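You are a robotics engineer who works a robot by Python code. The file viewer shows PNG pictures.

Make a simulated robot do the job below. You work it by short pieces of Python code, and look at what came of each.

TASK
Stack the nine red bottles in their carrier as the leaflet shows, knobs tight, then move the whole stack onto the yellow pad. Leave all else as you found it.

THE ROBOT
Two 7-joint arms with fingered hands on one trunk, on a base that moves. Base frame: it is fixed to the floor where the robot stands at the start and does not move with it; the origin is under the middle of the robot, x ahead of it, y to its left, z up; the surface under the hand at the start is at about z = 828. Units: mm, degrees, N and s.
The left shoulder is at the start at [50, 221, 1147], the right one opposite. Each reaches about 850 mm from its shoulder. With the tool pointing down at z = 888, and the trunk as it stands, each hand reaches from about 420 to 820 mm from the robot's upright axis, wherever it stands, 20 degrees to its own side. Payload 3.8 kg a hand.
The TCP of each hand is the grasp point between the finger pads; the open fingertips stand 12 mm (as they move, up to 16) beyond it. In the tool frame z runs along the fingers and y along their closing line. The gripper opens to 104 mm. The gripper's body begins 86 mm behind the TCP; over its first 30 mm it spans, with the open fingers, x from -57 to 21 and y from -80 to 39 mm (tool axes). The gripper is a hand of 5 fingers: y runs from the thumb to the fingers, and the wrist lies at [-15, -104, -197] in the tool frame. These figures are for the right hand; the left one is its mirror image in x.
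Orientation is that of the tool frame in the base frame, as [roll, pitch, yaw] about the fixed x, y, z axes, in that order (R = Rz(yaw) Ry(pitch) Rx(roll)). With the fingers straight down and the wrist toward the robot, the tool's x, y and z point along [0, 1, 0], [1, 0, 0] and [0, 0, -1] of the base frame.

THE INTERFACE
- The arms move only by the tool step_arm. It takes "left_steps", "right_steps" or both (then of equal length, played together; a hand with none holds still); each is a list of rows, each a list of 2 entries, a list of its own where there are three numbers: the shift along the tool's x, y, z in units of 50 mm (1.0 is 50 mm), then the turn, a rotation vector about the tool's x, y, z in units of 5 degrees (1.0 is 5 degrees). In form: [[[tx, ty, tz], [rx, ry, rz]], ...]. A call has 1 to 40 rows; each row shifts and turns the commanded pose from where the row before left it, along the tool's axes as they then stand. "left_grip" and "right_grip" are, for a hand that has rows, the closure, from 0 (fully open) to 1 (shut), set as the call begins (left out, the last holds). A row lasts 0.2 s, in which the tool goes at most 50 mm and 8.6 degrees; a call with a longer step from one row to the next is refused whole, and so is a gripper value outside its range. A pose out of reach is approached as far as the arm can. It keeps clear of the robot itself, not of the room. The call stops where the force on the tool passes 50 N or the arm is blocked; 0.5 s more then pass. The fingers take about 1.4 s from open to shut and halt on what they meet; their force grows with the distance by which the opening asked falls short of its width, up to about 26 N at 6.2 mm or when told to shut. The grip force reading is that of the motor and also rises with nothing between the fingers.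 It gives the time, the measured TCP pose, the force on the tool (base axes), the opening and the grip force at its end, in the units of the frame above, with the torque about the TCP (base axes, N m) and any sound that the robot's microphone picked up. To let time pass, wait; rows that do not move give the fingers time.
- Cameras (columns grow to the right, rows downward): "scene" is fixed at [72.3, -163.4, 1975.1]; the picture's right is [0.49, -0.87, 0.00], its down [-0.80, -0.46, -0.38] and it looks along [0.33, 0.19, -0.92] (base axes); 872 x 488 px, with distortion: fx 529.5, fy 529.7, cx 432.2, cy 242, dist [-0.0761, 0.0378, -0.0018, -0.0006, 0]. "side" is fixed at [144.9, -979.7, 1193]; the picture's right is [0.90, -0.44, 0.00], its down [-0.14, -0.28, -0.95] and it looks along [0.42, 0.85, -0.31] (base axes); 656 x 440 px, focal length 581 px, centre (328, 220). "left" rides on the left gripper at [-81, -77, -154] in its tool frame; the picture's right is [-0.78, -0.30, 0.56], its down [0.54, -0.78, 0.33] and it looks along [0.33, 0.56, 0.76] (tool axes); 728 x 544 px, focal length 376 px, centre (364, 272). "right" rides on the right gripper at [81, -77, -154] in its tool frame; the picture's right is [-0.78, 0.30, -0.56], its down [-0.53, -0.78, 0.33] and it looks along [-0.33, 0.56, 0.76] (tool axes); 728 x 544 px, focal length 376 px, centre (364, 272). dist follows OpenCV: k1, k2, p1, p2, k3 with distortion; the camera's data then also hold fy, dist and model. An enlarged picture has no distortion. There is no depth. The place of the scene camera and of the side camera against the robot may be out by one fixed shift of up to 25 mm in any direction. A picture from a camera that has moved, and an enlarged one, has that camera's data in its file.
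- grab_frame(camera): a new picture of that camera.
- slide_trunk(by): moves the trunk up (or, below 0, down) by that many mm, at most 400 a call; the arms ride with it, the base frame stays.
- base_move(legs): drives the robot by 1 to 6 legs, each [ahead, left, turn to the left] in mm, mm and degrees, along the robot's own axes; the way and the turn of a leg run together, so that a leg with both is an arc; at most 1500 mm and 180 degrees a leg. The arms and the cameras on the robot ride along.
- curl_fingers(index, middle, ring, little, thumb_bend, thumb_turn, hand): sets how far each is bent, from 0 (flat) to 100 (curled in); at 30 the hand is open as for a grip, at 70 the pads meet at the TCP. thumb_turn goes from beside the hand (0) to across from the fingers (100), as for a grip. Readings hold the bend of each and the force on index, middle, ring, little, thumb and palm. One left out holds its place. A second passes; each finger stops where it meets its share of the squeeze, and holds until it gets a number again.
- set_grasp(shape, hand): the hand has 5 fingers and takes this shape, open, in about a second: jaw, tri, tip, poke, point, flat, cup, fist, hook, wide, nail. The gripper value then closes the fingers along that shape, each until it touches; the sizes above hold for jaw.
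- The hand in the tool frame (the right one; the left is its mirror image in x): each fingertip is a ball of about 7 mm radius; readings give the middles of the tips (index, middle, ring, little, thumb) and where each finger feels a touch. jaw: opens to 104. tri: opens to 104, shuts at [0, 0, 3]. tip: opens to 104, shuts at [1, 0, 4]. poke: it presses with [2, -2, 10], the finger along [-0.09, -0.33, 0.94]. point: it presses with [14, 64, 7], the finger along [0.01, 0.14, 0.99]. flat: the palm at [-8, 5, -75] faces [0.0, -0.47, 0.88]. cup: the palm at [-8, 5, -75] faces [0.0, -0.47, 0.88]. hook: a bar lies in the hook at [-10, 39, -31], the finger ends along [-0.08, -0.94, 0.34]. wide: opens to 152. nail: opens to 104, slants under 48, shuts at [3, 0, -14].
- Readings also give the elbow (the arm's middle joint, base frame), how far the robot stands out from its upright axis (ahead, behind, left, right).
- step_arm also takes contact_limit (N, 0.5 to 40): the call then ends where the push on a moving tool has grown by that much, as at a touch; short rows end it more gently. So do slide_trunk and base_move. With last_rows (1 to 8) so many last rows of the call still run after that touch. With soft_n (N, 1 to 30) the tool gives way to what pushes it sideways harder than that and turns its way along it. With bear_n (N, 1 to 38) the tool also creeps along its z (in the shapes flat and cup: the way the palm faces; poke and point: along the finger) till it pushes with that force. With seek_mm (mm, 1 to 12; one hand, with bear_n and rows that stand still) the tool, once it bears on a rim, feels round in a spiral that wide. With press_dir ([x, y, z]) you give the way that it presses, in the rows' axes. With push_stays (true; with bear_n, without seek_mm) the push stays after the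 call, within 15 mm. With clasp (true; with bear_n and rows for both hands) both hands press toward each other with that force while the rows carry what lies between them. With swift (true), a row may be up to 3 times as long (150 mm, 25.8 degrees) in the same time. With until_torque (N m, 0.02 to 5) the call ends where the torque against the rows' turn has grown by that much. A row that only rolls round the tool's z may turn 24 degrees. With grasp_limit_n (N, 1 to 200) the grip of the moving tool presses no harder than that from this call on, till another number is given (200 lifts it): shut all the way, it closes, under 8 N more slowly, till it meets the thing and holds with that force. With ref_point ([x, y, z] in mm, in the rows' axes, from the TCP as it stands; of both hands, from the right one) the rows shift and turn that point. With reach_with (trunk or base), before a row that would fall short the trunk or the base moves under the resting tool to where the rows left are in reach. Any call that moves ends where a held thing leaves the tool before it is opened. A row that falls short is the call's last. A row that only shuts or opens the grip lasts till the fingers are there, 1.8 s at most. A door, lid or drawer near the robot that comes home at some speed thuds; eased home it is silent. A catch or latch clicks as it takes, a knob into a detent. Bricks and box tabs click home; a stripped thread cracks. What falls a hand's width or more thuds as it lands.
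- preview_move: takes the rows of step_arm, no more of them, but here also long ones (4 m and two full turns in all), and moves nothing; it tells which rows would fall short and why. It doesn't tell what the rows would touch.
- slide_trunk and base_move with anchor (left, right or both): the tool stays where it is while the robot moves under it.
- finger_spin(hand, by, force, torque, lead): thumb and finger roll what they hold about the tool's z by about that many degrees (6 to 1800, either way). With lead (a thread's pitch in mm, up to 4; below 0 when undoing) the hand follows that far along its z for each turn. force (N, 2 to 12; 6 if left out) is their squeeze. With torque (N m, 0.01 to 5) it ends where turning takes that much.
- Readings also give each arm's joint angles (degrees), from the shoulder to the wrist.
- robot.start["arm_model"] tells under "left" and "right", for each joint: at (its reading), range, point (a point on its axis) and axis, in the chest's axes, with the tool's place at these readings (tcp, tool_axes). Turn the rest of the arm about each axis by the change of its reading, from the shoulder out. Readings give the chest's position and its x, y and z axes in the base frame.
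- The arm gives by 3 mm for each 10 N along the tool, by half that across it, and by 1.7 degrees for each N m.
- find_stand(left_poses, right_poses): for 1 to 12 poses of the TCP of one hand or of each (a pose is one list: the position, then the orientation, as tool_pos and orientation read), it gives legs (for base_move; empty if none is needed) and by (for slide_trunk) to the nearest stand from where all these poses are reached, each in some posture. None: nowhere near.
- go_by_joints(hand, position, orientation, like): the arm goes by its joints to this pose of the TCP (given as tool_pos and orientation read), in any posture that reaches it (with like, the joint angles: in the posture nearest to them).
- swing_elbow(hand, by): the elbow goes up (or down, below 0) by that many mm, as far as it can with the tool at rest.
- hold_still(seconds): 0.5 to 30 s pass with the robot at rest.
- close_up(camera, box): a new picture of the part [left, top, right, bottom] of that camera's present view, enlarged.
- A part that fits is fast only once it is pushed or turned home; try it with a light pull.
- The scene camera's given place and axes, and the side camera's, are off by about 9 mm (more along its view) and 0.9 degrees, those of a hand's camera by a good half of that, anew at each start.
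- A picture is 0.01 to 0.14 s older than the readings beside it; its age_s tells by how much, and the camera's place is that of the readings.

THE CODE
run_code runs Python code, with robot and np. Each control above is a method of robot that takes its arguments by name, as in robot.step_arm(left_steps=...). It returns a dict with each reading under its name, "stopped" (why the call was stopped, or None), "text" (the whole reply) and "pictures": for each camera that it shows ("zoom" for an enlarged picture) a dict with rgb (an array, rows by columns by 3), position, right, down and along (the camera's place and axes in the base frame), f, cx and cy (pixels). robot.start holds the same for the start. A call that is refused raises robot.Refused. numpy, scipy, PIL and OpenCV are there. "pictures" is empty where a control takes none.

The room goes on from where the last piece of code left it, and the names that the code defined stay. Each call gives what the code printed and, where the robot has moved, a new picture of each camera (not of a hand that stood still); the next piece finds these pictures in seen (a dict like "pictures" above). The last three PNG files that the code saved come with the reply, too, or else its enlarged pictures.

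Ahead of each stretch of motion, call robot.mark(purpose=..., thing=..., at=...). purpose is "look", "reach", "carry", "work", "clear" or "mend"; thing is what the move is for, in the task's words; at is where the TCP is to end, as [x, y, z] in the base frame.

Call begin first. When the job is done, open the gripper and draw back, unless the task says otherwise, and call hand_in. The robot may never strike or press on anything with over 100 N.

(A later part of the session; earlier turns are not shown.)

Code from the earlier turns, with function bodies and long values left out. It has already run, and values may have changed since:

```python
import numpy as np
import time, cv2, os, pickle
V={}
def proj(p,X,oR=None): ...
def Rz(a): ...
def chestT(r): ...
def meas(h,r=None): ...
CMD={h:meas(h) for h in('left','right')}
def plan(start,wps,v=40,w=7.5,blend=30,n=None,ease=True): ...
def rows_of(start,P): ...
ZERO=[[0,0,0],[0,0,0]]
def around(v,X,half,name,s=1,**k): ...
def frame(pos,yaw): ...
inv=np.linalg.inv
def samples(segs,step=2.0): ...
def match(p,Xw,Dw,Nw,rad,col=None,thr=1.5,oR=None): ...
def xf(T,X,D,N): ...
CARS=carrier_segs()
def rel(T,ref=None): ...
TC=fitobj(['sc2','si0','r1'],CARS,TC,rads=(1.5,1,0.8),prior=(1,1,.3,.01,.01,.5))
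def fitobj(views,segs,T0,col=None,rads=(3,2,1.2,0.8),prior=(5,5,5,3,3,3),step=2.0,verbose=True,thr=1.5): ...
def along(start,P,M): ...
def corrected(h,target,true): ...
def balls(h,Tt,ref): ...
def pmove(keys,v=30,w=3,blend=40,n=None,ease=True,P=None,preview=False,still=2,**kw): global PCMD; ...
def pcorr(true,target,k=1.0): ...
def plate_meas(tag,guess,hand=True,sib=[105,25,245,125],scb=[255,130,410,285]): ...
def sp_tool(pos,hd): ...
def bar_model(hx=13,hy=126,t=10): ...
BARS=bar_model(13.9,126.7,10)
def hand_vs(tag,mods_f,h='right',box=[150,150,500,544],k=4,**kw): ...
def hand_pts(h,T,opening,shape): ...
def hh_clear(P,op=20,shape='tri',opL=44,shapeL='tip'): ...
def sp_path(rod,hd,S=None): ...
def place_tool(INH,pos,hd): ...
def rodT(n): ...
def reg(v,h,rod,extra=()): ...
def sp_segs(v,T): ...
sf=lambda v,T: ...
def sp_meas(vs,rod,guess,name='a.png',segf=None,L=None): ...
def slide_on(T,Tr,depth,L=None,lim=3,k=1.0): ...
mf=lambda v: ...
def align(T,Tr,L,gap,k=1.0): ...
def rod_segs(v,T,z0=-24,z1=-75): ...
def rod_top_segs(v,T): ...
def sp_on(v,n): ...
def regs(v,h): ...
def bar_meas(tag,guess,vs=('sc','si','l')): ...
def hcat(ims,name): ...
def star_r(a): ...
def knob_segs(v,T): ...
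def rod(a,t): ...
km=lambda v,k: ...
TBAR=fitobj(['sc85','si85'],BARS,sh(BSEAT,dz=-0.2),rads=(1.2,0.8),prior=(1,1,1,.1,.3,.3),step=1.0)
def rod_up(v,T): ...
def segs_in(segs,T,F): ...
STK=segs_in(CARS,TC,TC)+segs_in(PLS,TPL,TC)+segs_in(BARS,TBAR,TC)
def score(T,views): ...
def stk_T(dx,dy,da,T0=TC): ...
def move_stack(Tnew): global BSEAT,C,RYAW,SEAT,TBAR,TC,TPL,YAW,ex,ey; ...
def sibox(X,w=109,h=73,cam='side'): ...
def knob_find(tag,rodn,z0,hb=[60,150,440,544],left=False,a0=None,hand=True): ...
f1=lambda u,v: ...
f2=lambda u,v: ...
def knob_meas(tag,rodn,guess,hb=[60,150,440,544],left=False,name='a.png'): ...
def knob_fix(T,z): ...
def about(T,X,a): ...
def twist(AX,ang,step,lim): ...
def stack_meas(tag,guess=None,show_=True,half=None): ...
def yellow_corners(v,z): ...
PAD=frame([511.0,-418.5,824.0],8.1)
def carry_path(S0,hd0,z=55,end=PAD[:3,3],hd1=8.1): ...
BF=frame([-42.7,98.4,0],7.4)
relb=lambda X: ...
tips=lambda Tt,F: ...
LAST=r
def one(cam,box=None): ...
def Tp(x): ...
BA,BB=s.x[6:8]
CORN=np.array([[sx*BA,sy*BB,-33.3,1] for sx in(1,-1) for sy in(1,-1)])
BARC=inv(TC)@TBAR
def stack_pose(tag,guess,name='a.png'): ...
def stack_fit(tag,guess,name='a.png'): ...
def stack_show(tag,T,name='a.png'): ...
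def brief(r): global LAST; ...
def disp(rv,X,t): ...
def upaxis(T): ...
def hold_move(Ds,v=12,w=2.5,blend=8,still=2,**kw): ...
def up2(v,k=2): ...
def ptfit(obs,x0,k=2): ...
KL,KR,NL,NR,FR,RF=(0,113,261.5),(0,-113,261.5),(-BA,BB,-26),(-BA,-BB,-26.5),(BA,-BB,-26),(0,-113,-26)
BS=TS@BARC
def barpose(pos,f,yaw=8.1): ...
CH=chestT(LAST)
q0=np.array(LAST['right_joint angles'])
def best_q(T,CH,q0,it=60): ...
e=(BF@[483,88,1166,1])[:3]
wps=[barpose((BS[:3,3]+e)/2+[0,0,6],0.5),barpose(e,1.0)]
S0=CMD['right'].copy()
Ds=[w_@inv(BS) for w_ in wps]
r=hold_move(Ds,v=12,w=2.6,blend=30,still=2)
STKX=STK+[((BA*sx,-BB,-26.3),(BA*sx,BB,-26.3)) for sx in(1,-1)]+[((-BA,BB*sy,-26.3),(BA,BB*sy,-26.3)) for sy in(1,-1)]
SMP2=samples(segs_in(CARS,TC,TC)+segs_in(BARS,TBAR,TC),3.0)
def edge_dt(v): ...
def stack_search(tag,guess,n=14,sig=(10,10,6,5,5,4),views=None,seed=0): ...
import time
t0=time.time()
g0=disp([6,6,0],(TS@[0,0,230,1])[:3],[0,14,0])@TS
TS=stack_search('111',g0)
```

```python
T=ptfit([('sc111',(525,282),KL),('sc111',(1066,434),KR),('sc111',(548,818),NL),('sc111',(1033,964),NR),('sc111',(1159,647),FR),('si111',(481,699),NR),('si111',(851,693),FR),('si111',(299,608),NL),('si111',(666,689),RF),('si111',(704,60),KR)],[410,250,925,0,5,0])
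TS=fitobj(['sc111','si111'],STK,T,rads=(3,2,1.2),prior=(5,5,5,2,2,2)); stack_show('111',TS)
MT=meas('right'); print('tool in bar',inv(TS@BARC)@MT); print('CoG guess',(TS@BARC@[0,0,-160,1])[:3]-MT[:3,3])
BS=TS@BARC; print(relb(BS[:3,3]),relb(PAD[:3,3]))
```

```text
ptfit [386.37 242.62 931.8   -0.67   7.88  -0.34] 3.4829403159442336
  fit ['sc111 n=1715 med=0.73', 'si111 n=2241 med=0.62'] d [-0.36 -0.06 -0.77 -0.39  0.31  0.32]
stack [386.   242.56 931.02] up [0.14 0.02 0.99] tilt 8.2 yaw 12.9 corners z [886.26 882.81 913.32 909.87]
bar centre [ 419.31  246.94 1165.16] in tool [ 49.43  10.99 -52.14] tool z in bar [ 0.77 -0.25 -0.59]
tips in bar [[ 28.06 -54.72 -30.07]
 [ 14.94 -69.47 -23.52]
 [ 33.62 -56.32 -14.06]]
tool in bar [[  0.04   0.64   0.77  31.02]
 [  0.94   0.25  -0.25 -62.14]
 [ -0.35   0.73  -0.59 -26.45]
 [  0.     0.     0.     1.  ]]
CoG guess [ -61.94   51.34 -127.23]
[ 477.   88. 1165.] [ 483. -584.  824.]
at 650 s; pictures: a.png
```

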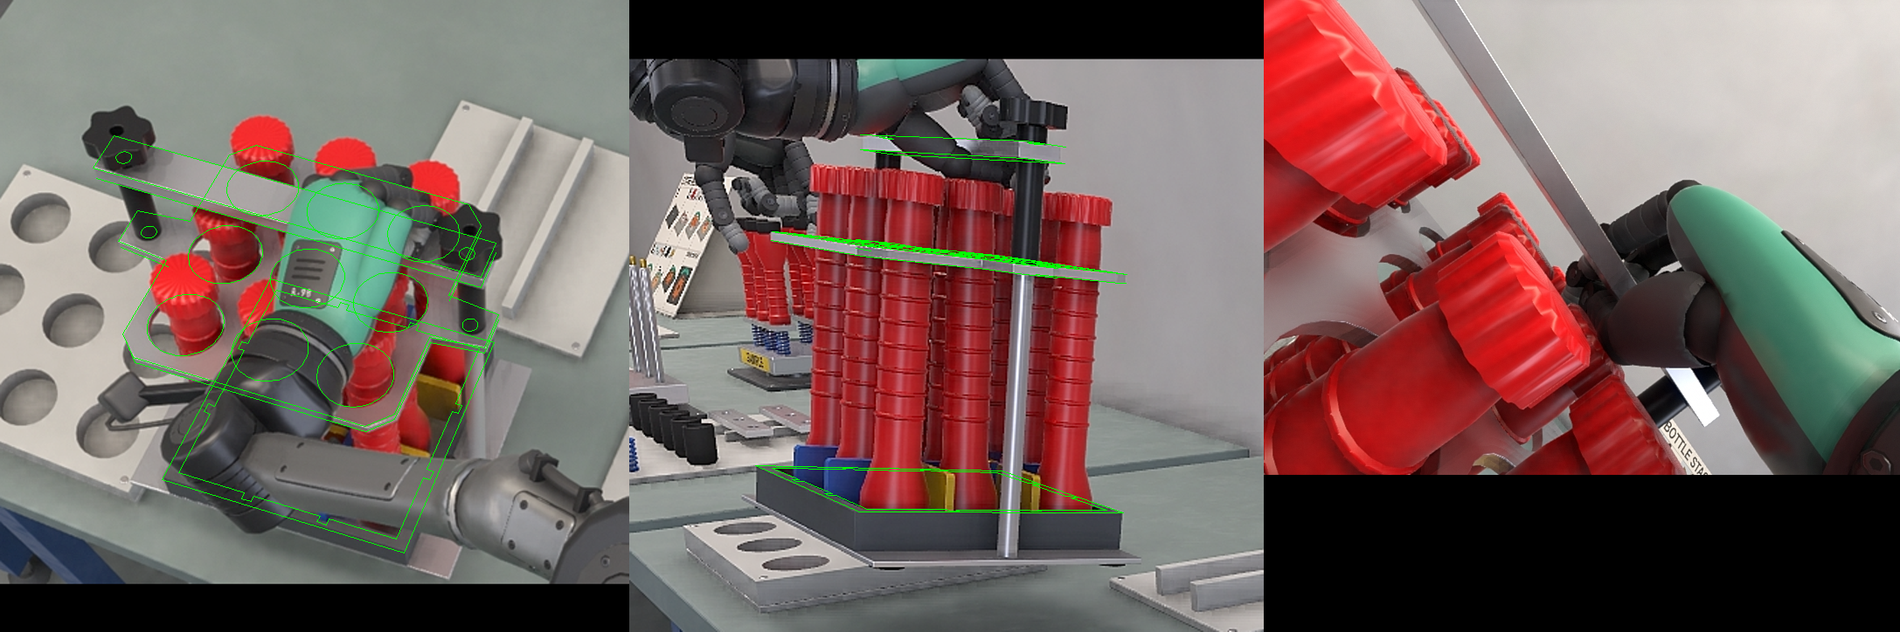

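```python
MT0=meas('right'); B0=BF.copy()
robot.mark(purpose='carry',thing='the whole stack',at=(MT0[:3,3]+BF[:3,:3]@[2,-672,0]).round(1).tolist())
r=robot.base_move(legs=[[2,-672,0]]); brief(r); print(r['robot x, y, heading'],r['left_tool_pos'],r['right_elbow'])
b=r['robot x, y, heading']; BASE=list(b); BF=frame([b[0],b[1],0],b[2]); DB=BF@inv(B0)
CMD['right']=DB@CMD['right']; CMD['left']=DB@CMD['left']
TS=DB@TS
V['si112']=one('side'); V['sc112']=one('scene',[440,215,830,433]); V['r112']=one('right')
up2('sc112').save('a.png'); up2('si112').save('b.png'); up2('r112',1).save('c.png')
```

```text
t 672.5 None [547.5, -467.9, 1133.0] [137.6, 20.2, 103.8] F [-1.4, -1.8, -18.6] M [-1.4, -0.92, 0.5] bend [74.0, 79.0, 100.0, 100.0, 77.0, 100.0] ff [0.1, 0.0, 0.0, 0.0, 0.0, 0.0] gf 0.0 q [ 137.   12. -122.  122. -144.   80.  -76.]
  tips [[7.5, -1.7, -3.0], [-8.5, -10.0, -12.2], [-24.5, -3.3, -66.1], [-37.4, -5.2, -70.8], [1.2, 12.1, -6.8]] touch None
[47.7, -559.5, 7.4] [420.0, -109.4, 1089.9] [337.3, -782.2, 1390.6]
at 674 s; pictures: scene, right, left, side, a.png, b.png, c.png
```

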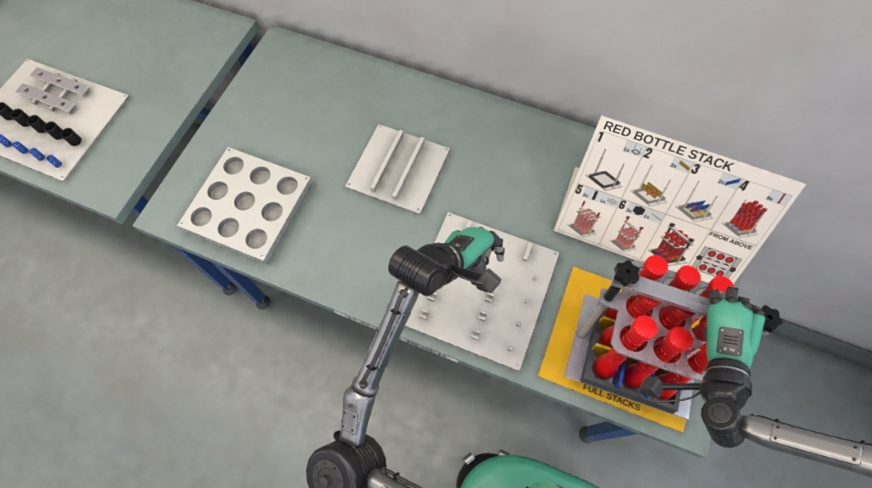

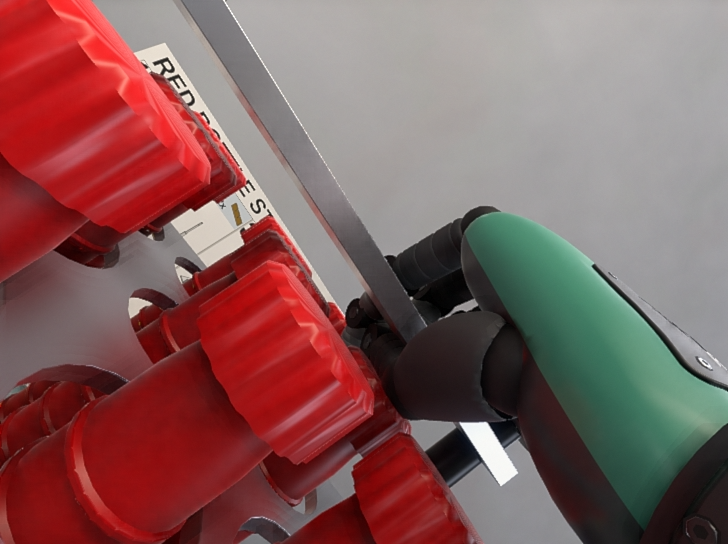

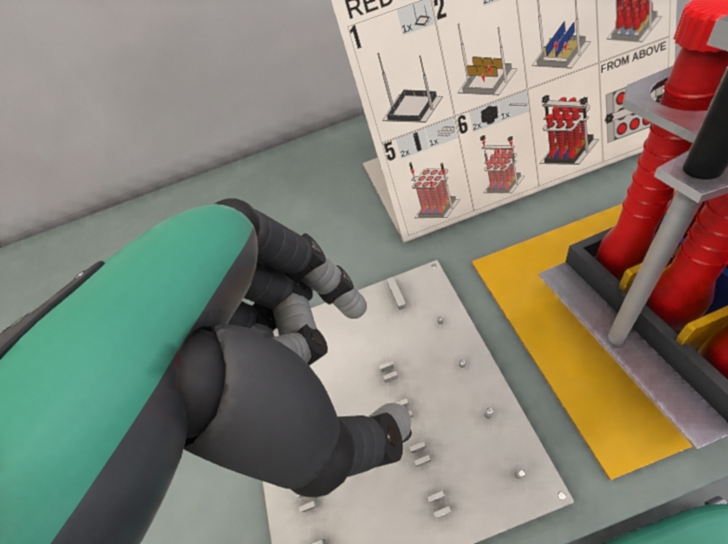

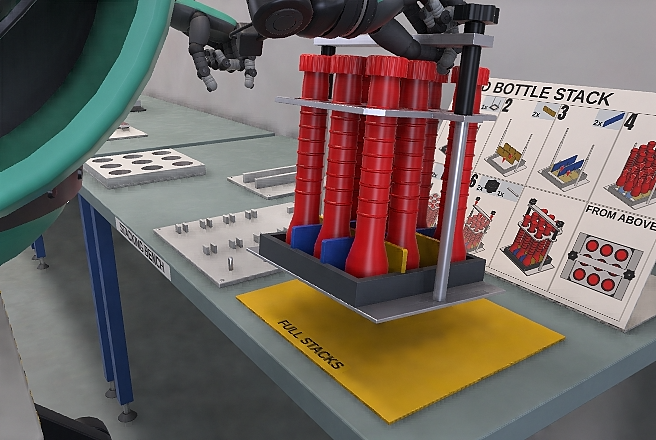

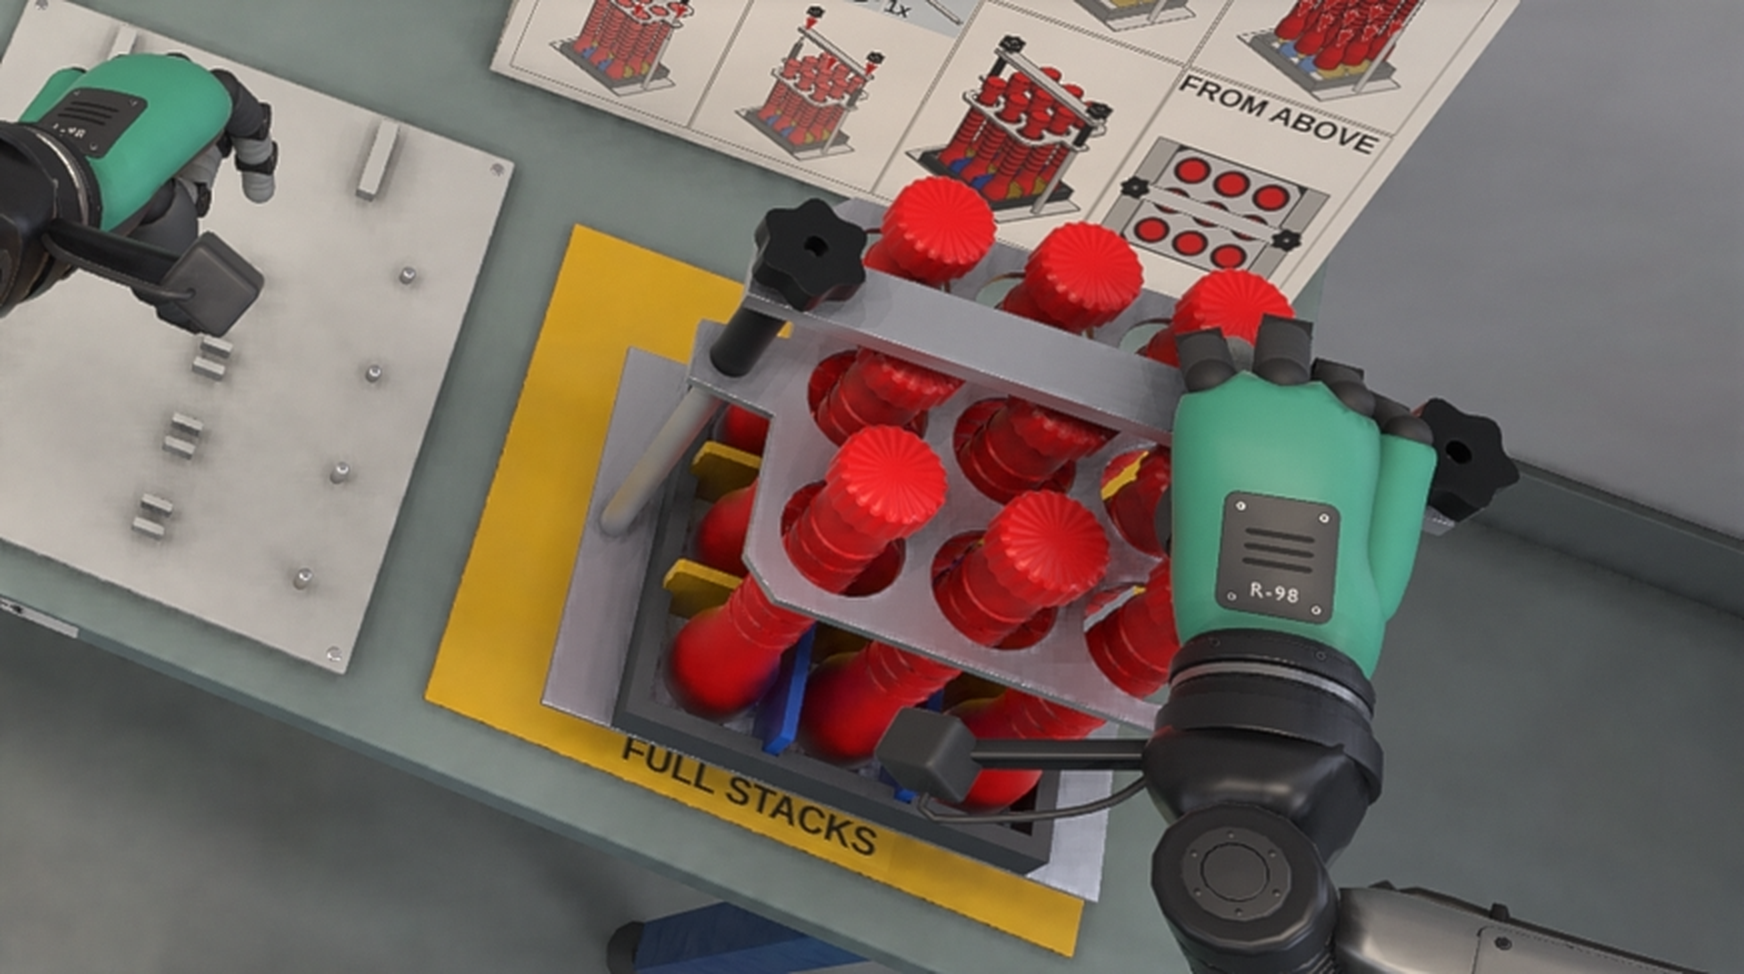

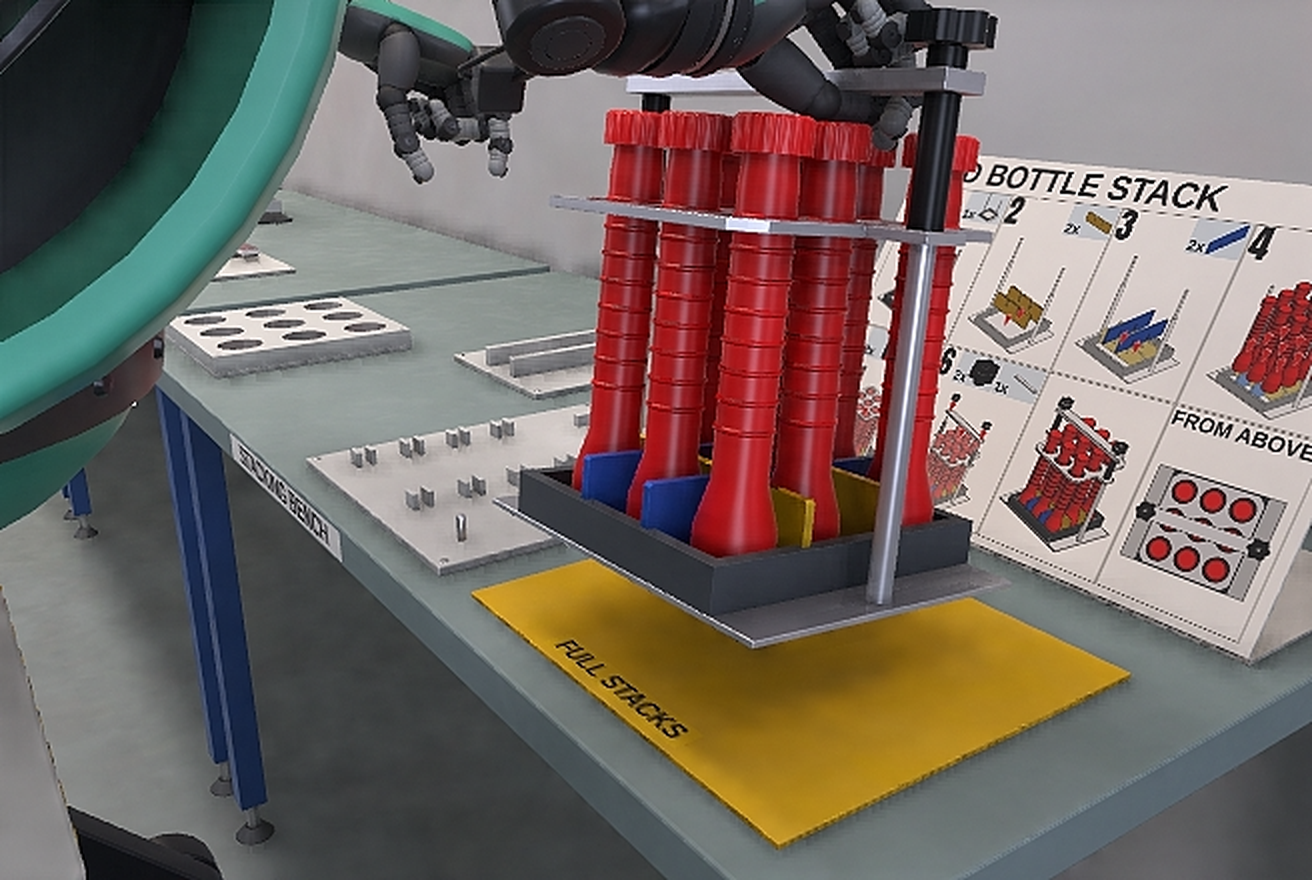

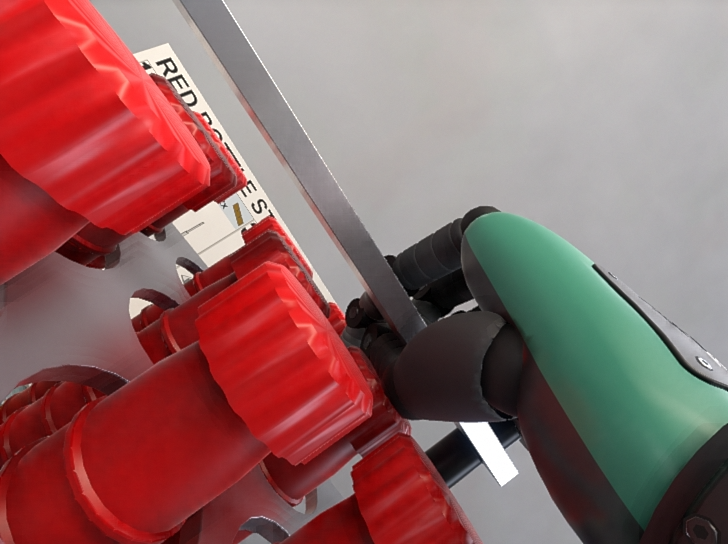

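```python
FL=(BA,BB,-26)
T=ptfit([('sc112',(814,246),KL),('sc112',(1459,452),KR),('sc112',(543,703),NL),('sc112',(1098,901),NR),('sc112',(628,347),FL),('si112',(754,642),NR),('si112',(1007,580),FR),('si112',(495,499),NL),('si112',(879,600),RF),('si112',(952,14),KR)],[480,-420,925,0,8,0])
TS=fitobj(['sc112','si112'],STK,T,rads=(3,2,1.2),prior=(5,5,5,2,2,2)); stack_show('112',TS)
MT=meas('right'); print('tool in bar',inv(TS@BARC)@MT); print('CoG guess',(TS@BARC@[0,0,-160,1])[:3]-MT[:3,3])
BS=TS@BARC; print('cmd vs meas',rel(CMD['right'],MT))
around('si112',(BS@[5,-60,-10,1])[:3],(60,42),None,s=12,step=0,gain=1.8).save('b.png')
```

```text
ptfit [ 478.49 -424.44  923.66   -3.08    6.66   -3.11] 1.9489840464663644
  fit ['sc112 n=1787 med=0.48', 'si112 n=2197 med=0.67'] d [ 0.46 -0.14 -0.35 -0.06 -0.01 -0.22]
stack [ 478.95 -424.59  923.31] up [0.12 0.05 0.99] tilt 7.3 yaw 9.5 corners z [874.78 882.29 898.26 905.77]
bar centre [ 506.32 -412.51 1157.94] in tool [ 52.7    7.21 -48.49] tool z in bar [ 0.77 -0.19 -0.61]
tips in bar [[ 30.54 -53.55 -24.78]
 [ 18.63 -69.19 -19.98]
 [ 36.63 -55.16 -10.46]]
tool in bar [[ -0.03   0.64   0.77  34.15]
 [  0.95   0.26  -0.19 -60.75]
 [ -0.32   0.72  -0.61 -22.98]
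 [  0.     0.     0.     1.  ]]
CoG guess [ -58.91   47.33 -133.88]
cmd vs meas [ 0.97  3.94 -4.68  1.15  2.07  1.14]
at 674 s; pictures: a.png, b.png
```

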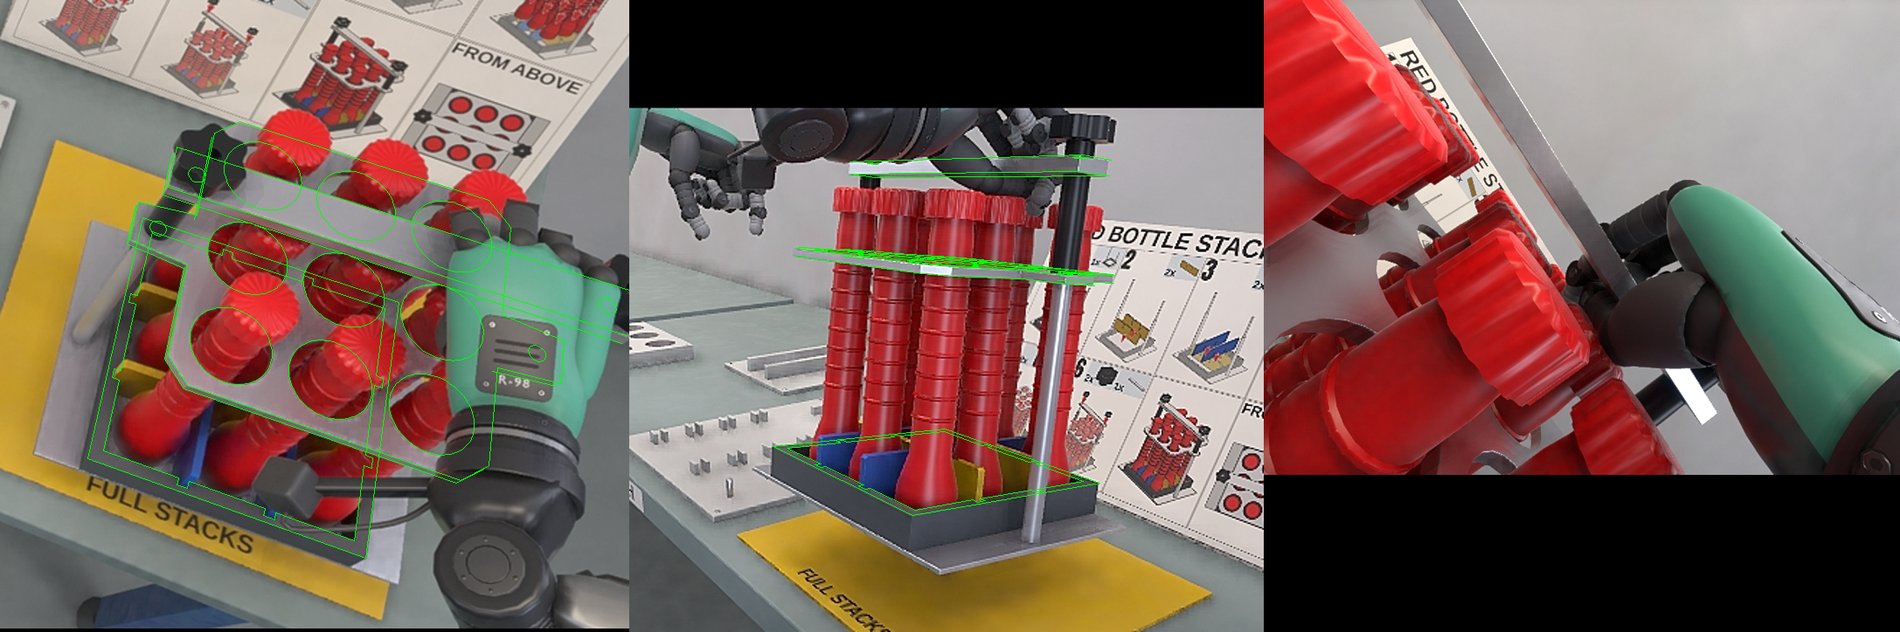

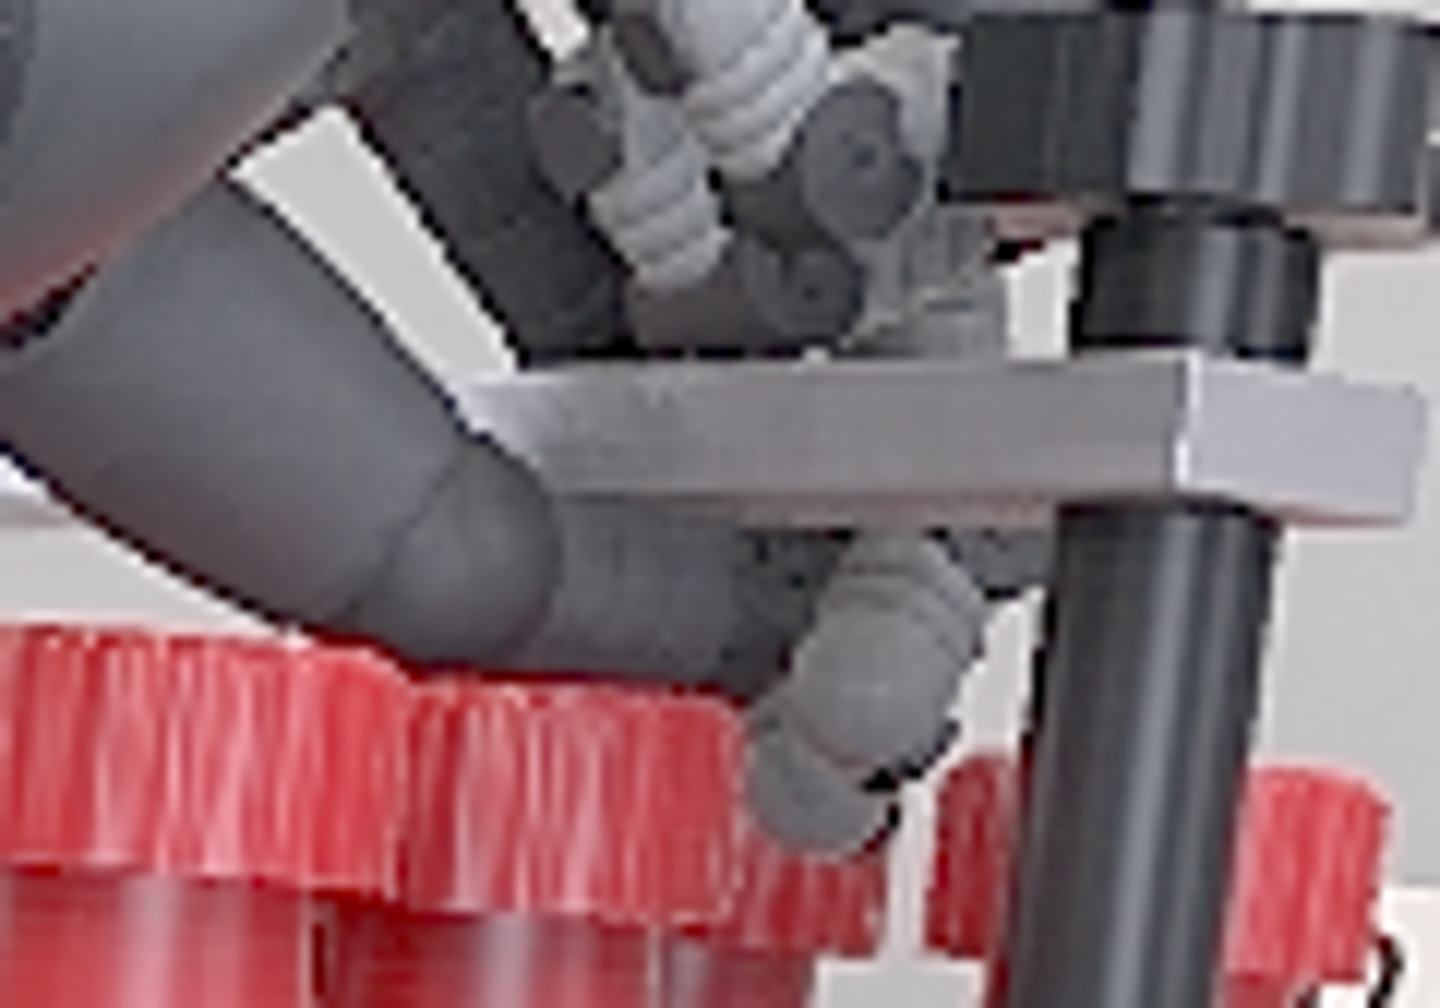

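```python
CH=chestT(LAST); q0=np.array(LAST['right_joint angles'])
PEND=frame(PAD[:3,3]+Rz(8.1)@[10,0,269.85],8.1)
def arc(B,a,R=62,back=0):
    """turn about a line along the bar, R over its top: the thumb leaves the slot toward the robot"""
    return disp(B[:3,1]*a,(B@[0,0,R,1])[:3],-back*B[:3,0])
for dx in (0,70):
  CHx=frame(BF[:3,:3]@[-dx,0,0],0)@CH
  for nm,T1 in [('down',PEND@inv(BS)@CMD['right'])]+[('arc%d'%a,arc(PEND,a,back=8)@PEND@inv(BS)@CMD['right']) for a in(10,20,35)]:
    a=best_q(T1,CHx,q0); print(dx,nm,a[0].round(),'%.1f %.0f'%a[1:],'wrist',(inv(BF)@T1@[-15,-104,-197,1])[:3].round())
```

```text
0 down [ 134.    1. -134.  119. -152.   85.  -56.] 0.1 12 wrist [ 305.   11. 1132.]
0 arc10 [ 132.    9. -126.  122. -146.   81.  -67.] 0.1 18 wrist [ 296.   11. 1164.]
0 arc20 [ 127.   16. -118.  122. -138.   79.  -79.] 0.0 22 wrist [ 300.   11. 1196.]
0 arc35 [ 123.   21. -108.  119. -122.   77.  -93.] 0.0 25 wrist [ 317.   11. 1241.]
70 down [ 129.    2. -136.  106. -156.   75.  -60.] 0.2 8 wrist [ 305.   11. 1132.]
70 arc10 [ 127.   10. -128.  109. -149.   72.  -72.] 0.1 15 wrist [ 296.   11. 1164.]
70 arc20 [ 123.   16. -118.  109. -140.   70.  -86.] 0.0 24 wrist [ 300.   11. 1196.]
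70 arc35 [ 116.   21. -106.  105. -124.   73. -104.] 0.0 39 wrist [ 317.   11. 1241.]
at 674 s; pictures: none, as the robot has not moved
```

```python
Hh=PEND.copy(); Hh[2,3]+=14
D_=Hh@inv(BS)
robot.mark(purpose='carry',thing='the whole stack',at=(PEND@inv(BS)@meas('right'))[:3,3].round(1).tolist())
r=hold_move([D_],v=8,w=1.5,still=2)
def snap(tag,guess,name='a.png'):
    V['si'+tag]=one('side'); V['sc'+tag]=one('scene',[440,215,830,433]); V['r'+tag]=one('right')
    T=fitobj(['sc'+tag,'si'+tag],STKX,guess,rads=(8,5,3,2,1.2),prior=(10,10,10,4,4,4)); stack_show(tag,T,name)
    print('vs pad',rel(T,PAD)-[0,0,33.3,0,0,0]); return T
if r is not None: TS=snap('113',D_@TS)
```

```text
t 677.9 None [565.2, -474.0, 1082.7] [129.4, 21.0, 99.7] F [0.09, 0.18, -18.73] M [-1.48, -0.67, 0.24] bend [74.0, 79.0, 100.0, 100.0, 78.0, 100.0] ff [0.1, 0.0, 0.0, 0.0, 0.6, 0.0] gf 0.2 q [ 129.    5. -131.  119. -158.   89.  -65.]
  tips [[8.2, -3.3, -1.5], [-8.5, -10.0, -12.2], [-24.5, -3.3, -66.1], [-37.4, -5.2, -70.8], [1.2, 12.1, -6.8]] touch [None, None, None, None, [0.0, -6.5, -36.5]]
  fit ['sc113 n=2144 med=0.78', 'si113 n=2428 med=0.62'] d [-0.53 -6.25  0.45 -0.86  0.26 -1.4 ]
stack [ 519.19 -423.47  871.78] up [0.01 0.01 1.  ] tilt 1.0 yaw 6.6 corners z [835.7  839.02 837.95 841.27]
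bar centre [ 521.49 -419.84 1108.27] in tool [ 49.27  10.06 -52.26] tool z in bar [ 0.79 -0.18 -0.59]
tips in bar [[ 33.67 -51.55 -30.52]
 [ 21.9  -67.3  -23.33]
 [ 39.29 -52.55 -13.74]]
vs pad [ 7.41 -6.08 14.48 -0.77  0.67 -1.47]
at 680 s; pictures: scene, right, side, a.png
```

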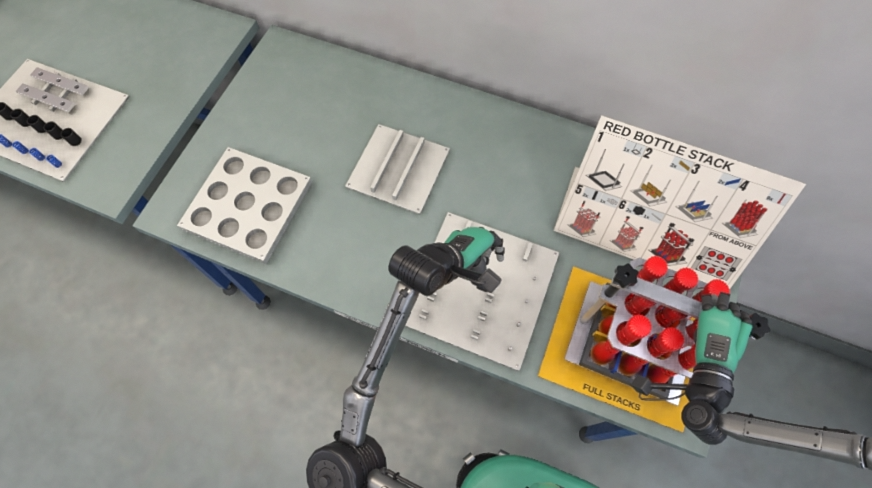

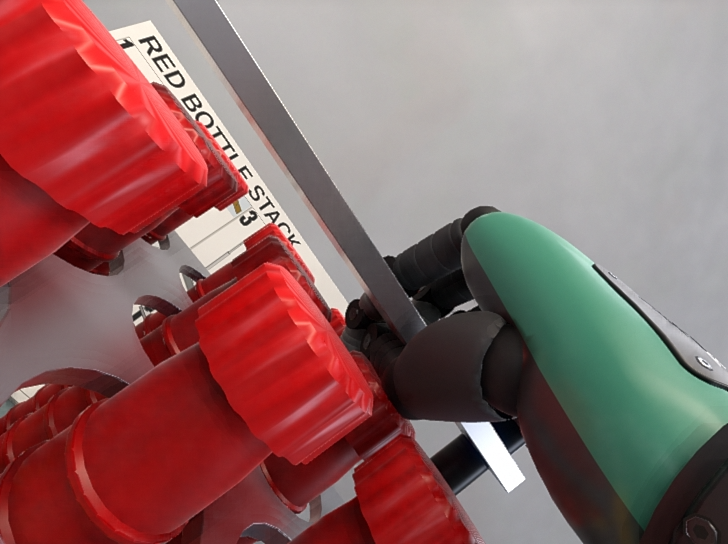

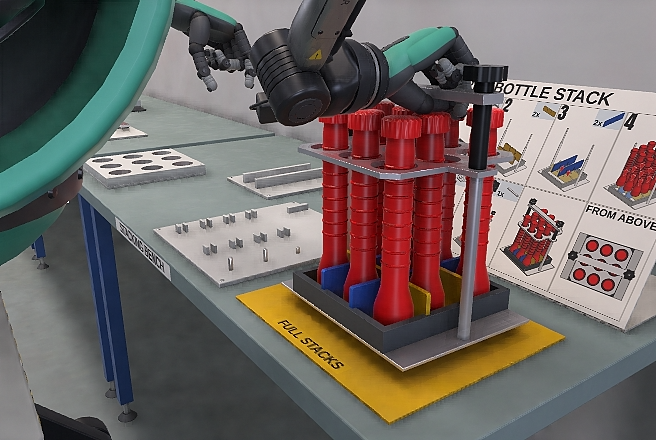

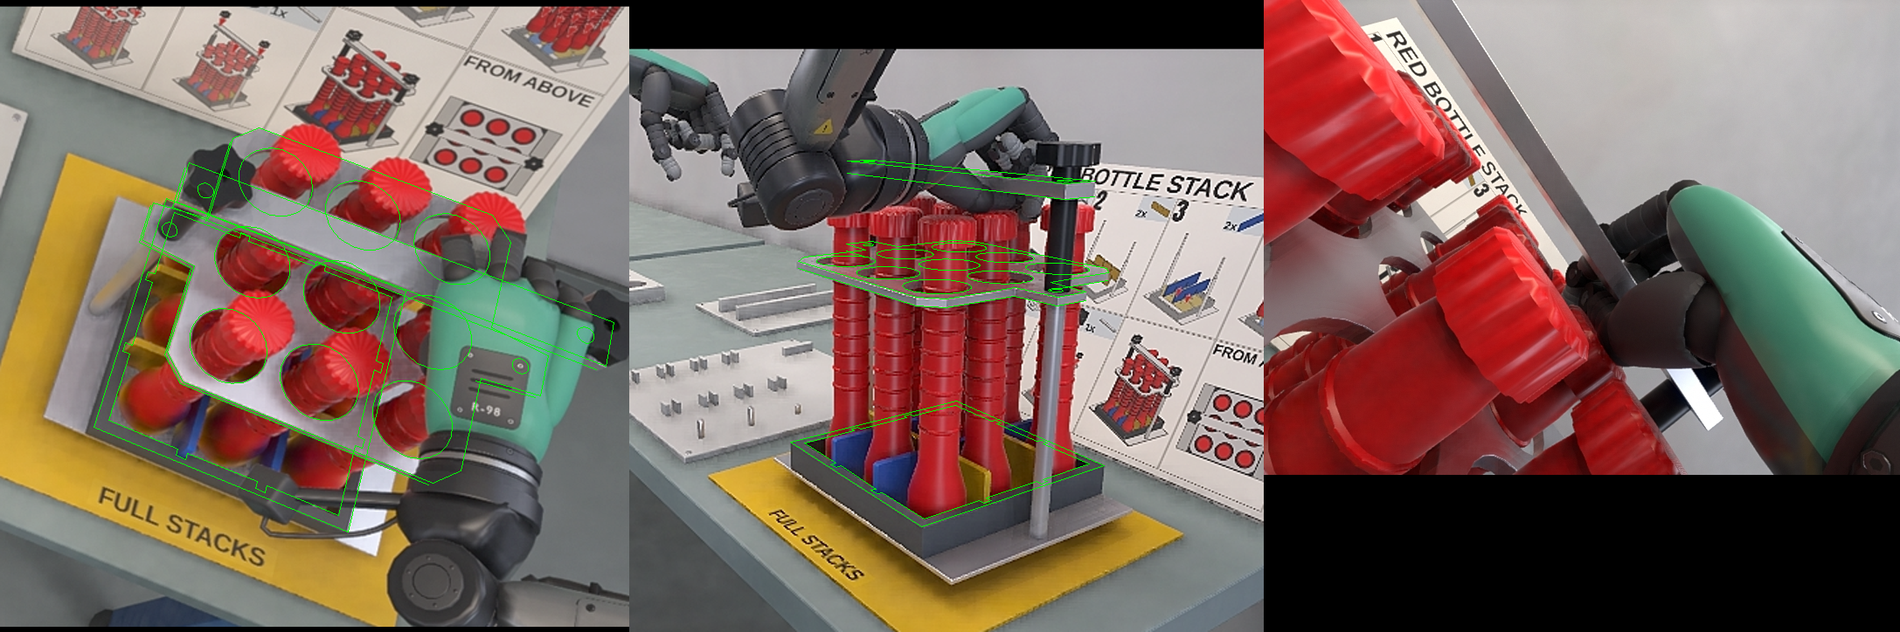

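```python
BS=TS@BARC; MT=meas('right')
PEND=frame(np.r_[BS[:2,3]+[0,3],1093.85],7.0)
Tg=PEND@inv(BS)@MT
print(rel(Tg,CMD['right']),Tg[:3,3]-CMD['right'][:3,3])
S0=CMD['right'].copy(); P=plan(S0,[Tg],n=7,ease=False); rows=rows_of(S0,P)
r=robot.step_arm(right_steps=rows+[ZERO]*2,contact_limit=24); brief(r)
CMD['right']=P[-1].copy() if not r['stopped'] else along(S0,P,meas('right'))
TS=snap('114',PEND@inv(BARC))
```

```text
[  5.19 -14.    17.39  -2.44  -3.04  -2.19] [  3.83  -0.6  -22.59]
t 684.9 None [570.8, -475.8, 1065.2] [128.4, 21.7, 98.8] F [4.76, -1.47, 1.98] M [0.22, 0.99, -0.44] bend [74.0, 79.0, 100.0, 100.0, 78.0, 100.0] ff [0.1, 0.0, 0.4, 0.1, 0.3, 0.0] gf 0.7 q [ 127.    3. -133.  117. -159.   90.  -64.]
  tips [[8.2, -2.3, -1.8], [-8.5, -10.0, -12.2], [-24.5, -3.3, -66.1], [-38.2, -4.2, -71.4], [2.2, 13.1, -7.0]] touch [None, None, None, None, [-0.1, -6.3, -37.7]]
  fit ['sc114 n=2204 med=0.49', 'si114 n=2403 med=0.62'] d [ 3.9  -6.48 -0.06 -0.03 -0.31  1.87]
stack [ 524.2  -423.43  857.26] up [-0.  0.  1.] tilt 0.0 yaw 8.8 corners z [823.9  824.02 823.91 824.02]
bar centre [ 524.09 -423.18 1093.79] in tool [ 46.22  10.66 -57.04] tool z in bar [ 0.78 -0.23 -0.58]
tips in bar [[ 35.04 -51.78 -32.51]
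 [ 22.12 -67.13 -25.89]
 [ 40.61 -51.72 -16.11]]
vs pad [12.38 -6.75 -0.04 -0.03  0.    0.71]
at 687 s; pictures: scene, right, side, a.png
```

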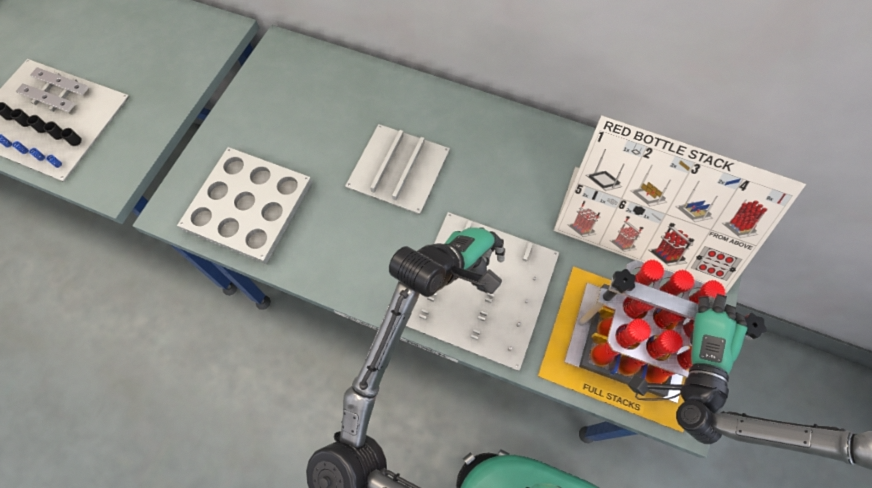

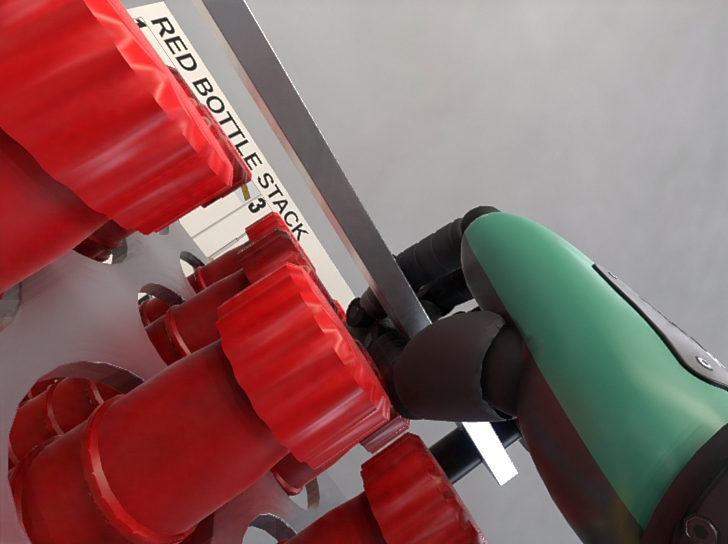

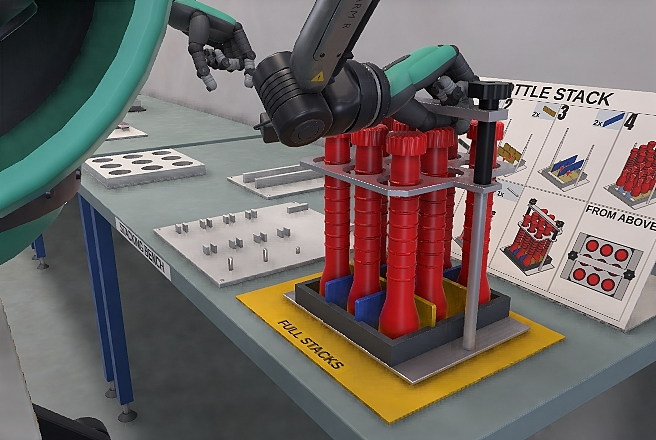

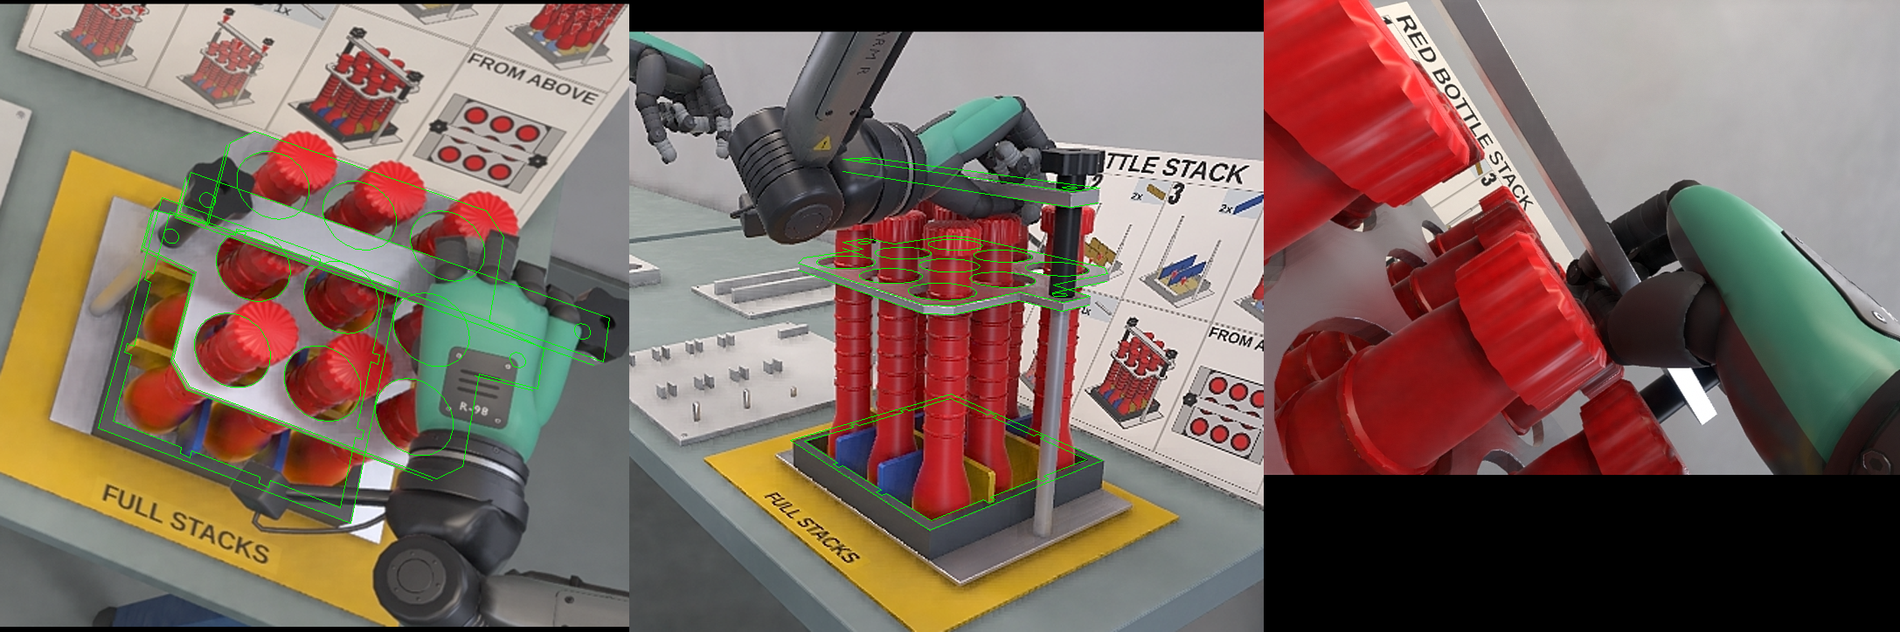

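```python
BS=TS@BARC
robot.mark(purpose='clear',thing='the whole stack',at=(arc(BS,35,back=8)@meas('right'))[:3,3].round(1).tolist())
r=robot.curl_fingers(middle=75,hand='right'); brief(r)
def pull(D_,n=3,lim=10):
    S0=CMD['right'].copy(); P=plan(S0,[D_@S0],n=n,ease=False)
    r=robot.step_arm(right_steps=rows_of(S0,P)+[ZERO]*2,contact_limit=lim); brief(r)
    CMD['right']=P[-1].copy() if not r['stopped'] else along(S0,P,meas('right')); return r
r=pull(arc(BS,3,back=7))
TS=snap('115',TS)
V['z115']=one('side',[400,70,509,143]); up2('z115').save('b.png')
```

```text
t 688.5 None [567.3, -473.6, 1065.2] [128.9, 22.2, 99.2] F [5.76, -0.03, 6.16] M [-0.14, 1.02, -0.33] bend [74.0, 76.0, 100.0, 100.0, 78.0, 100.0] ff [0.1, 0.0, 0.5, 0.1, 0.5, 0.0] gf 0.7 q [ 127.    3. -133.  117. -158.   90.  -65.]
  tips [[8.2, -2.3, -1.8], [-10.2, -5.6, -6.7], [-25.7, -3.6, -66.0], [-38.2, -4.2, -71.4], [2.2, 13.1, -7.0]] touch [None, None, None, None, [-0.1, -7.7, -37.2]]
t 690.0 None [557.9, -477.7, 1064.5] [131.7, 22.4, 99.6] F [8.16, 0.2, 8.6] M [-0.09, 0.6, -0.49] bend [74.0, 76.0, 100.0, 100.0, 78.0, 100.0] ff [0.1, 0.0, 0.5, 0.1, 0.5, 0.1] gf 0.4 q [ 128.    4. -131.  119. -156.   90.  -66.]
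  tips [[6.4, -2.2, -1.7], [-10.2, -5.6, -6.7], [-24.4, -3.2, -66.0], [-38.2, -4.2, -71.4], [2.2, 13.1, -7.0]] touch [None, None, [-24.1, -9.8, -45.9], None, [1.5, -10.8, -31.8]]
  fit ['sc115 n=1759 med=0.92', 'si115 n=2376 med=0.99'] d [-3.98  1.97 -0.64 -0.06  0.87 -0.12]
stack [ 520.23 -421.47  856.62] up [0.02 0.   1.  ] tilt 0.9 yaw 8.7 corners z [821.97 821.78 824.87 824.67]
bar centre [ 523.7  -420.97 1093.12] in tool [ 47.99  17.68 -48.3 ] tool z in bar [ 0.76 -0.24 -0.61]
tips in bar [[ 22.66 -55.59 -31.31]
 [ 16.82 -70.72 -24.32]
 [ 28.71 -53.68 -15.83]]
vs pad [ 8.72 -4.24 -0.68  0.05  0.87  0.59]
at 695 s; pictures: scene, right, side, a.png, b.png
```

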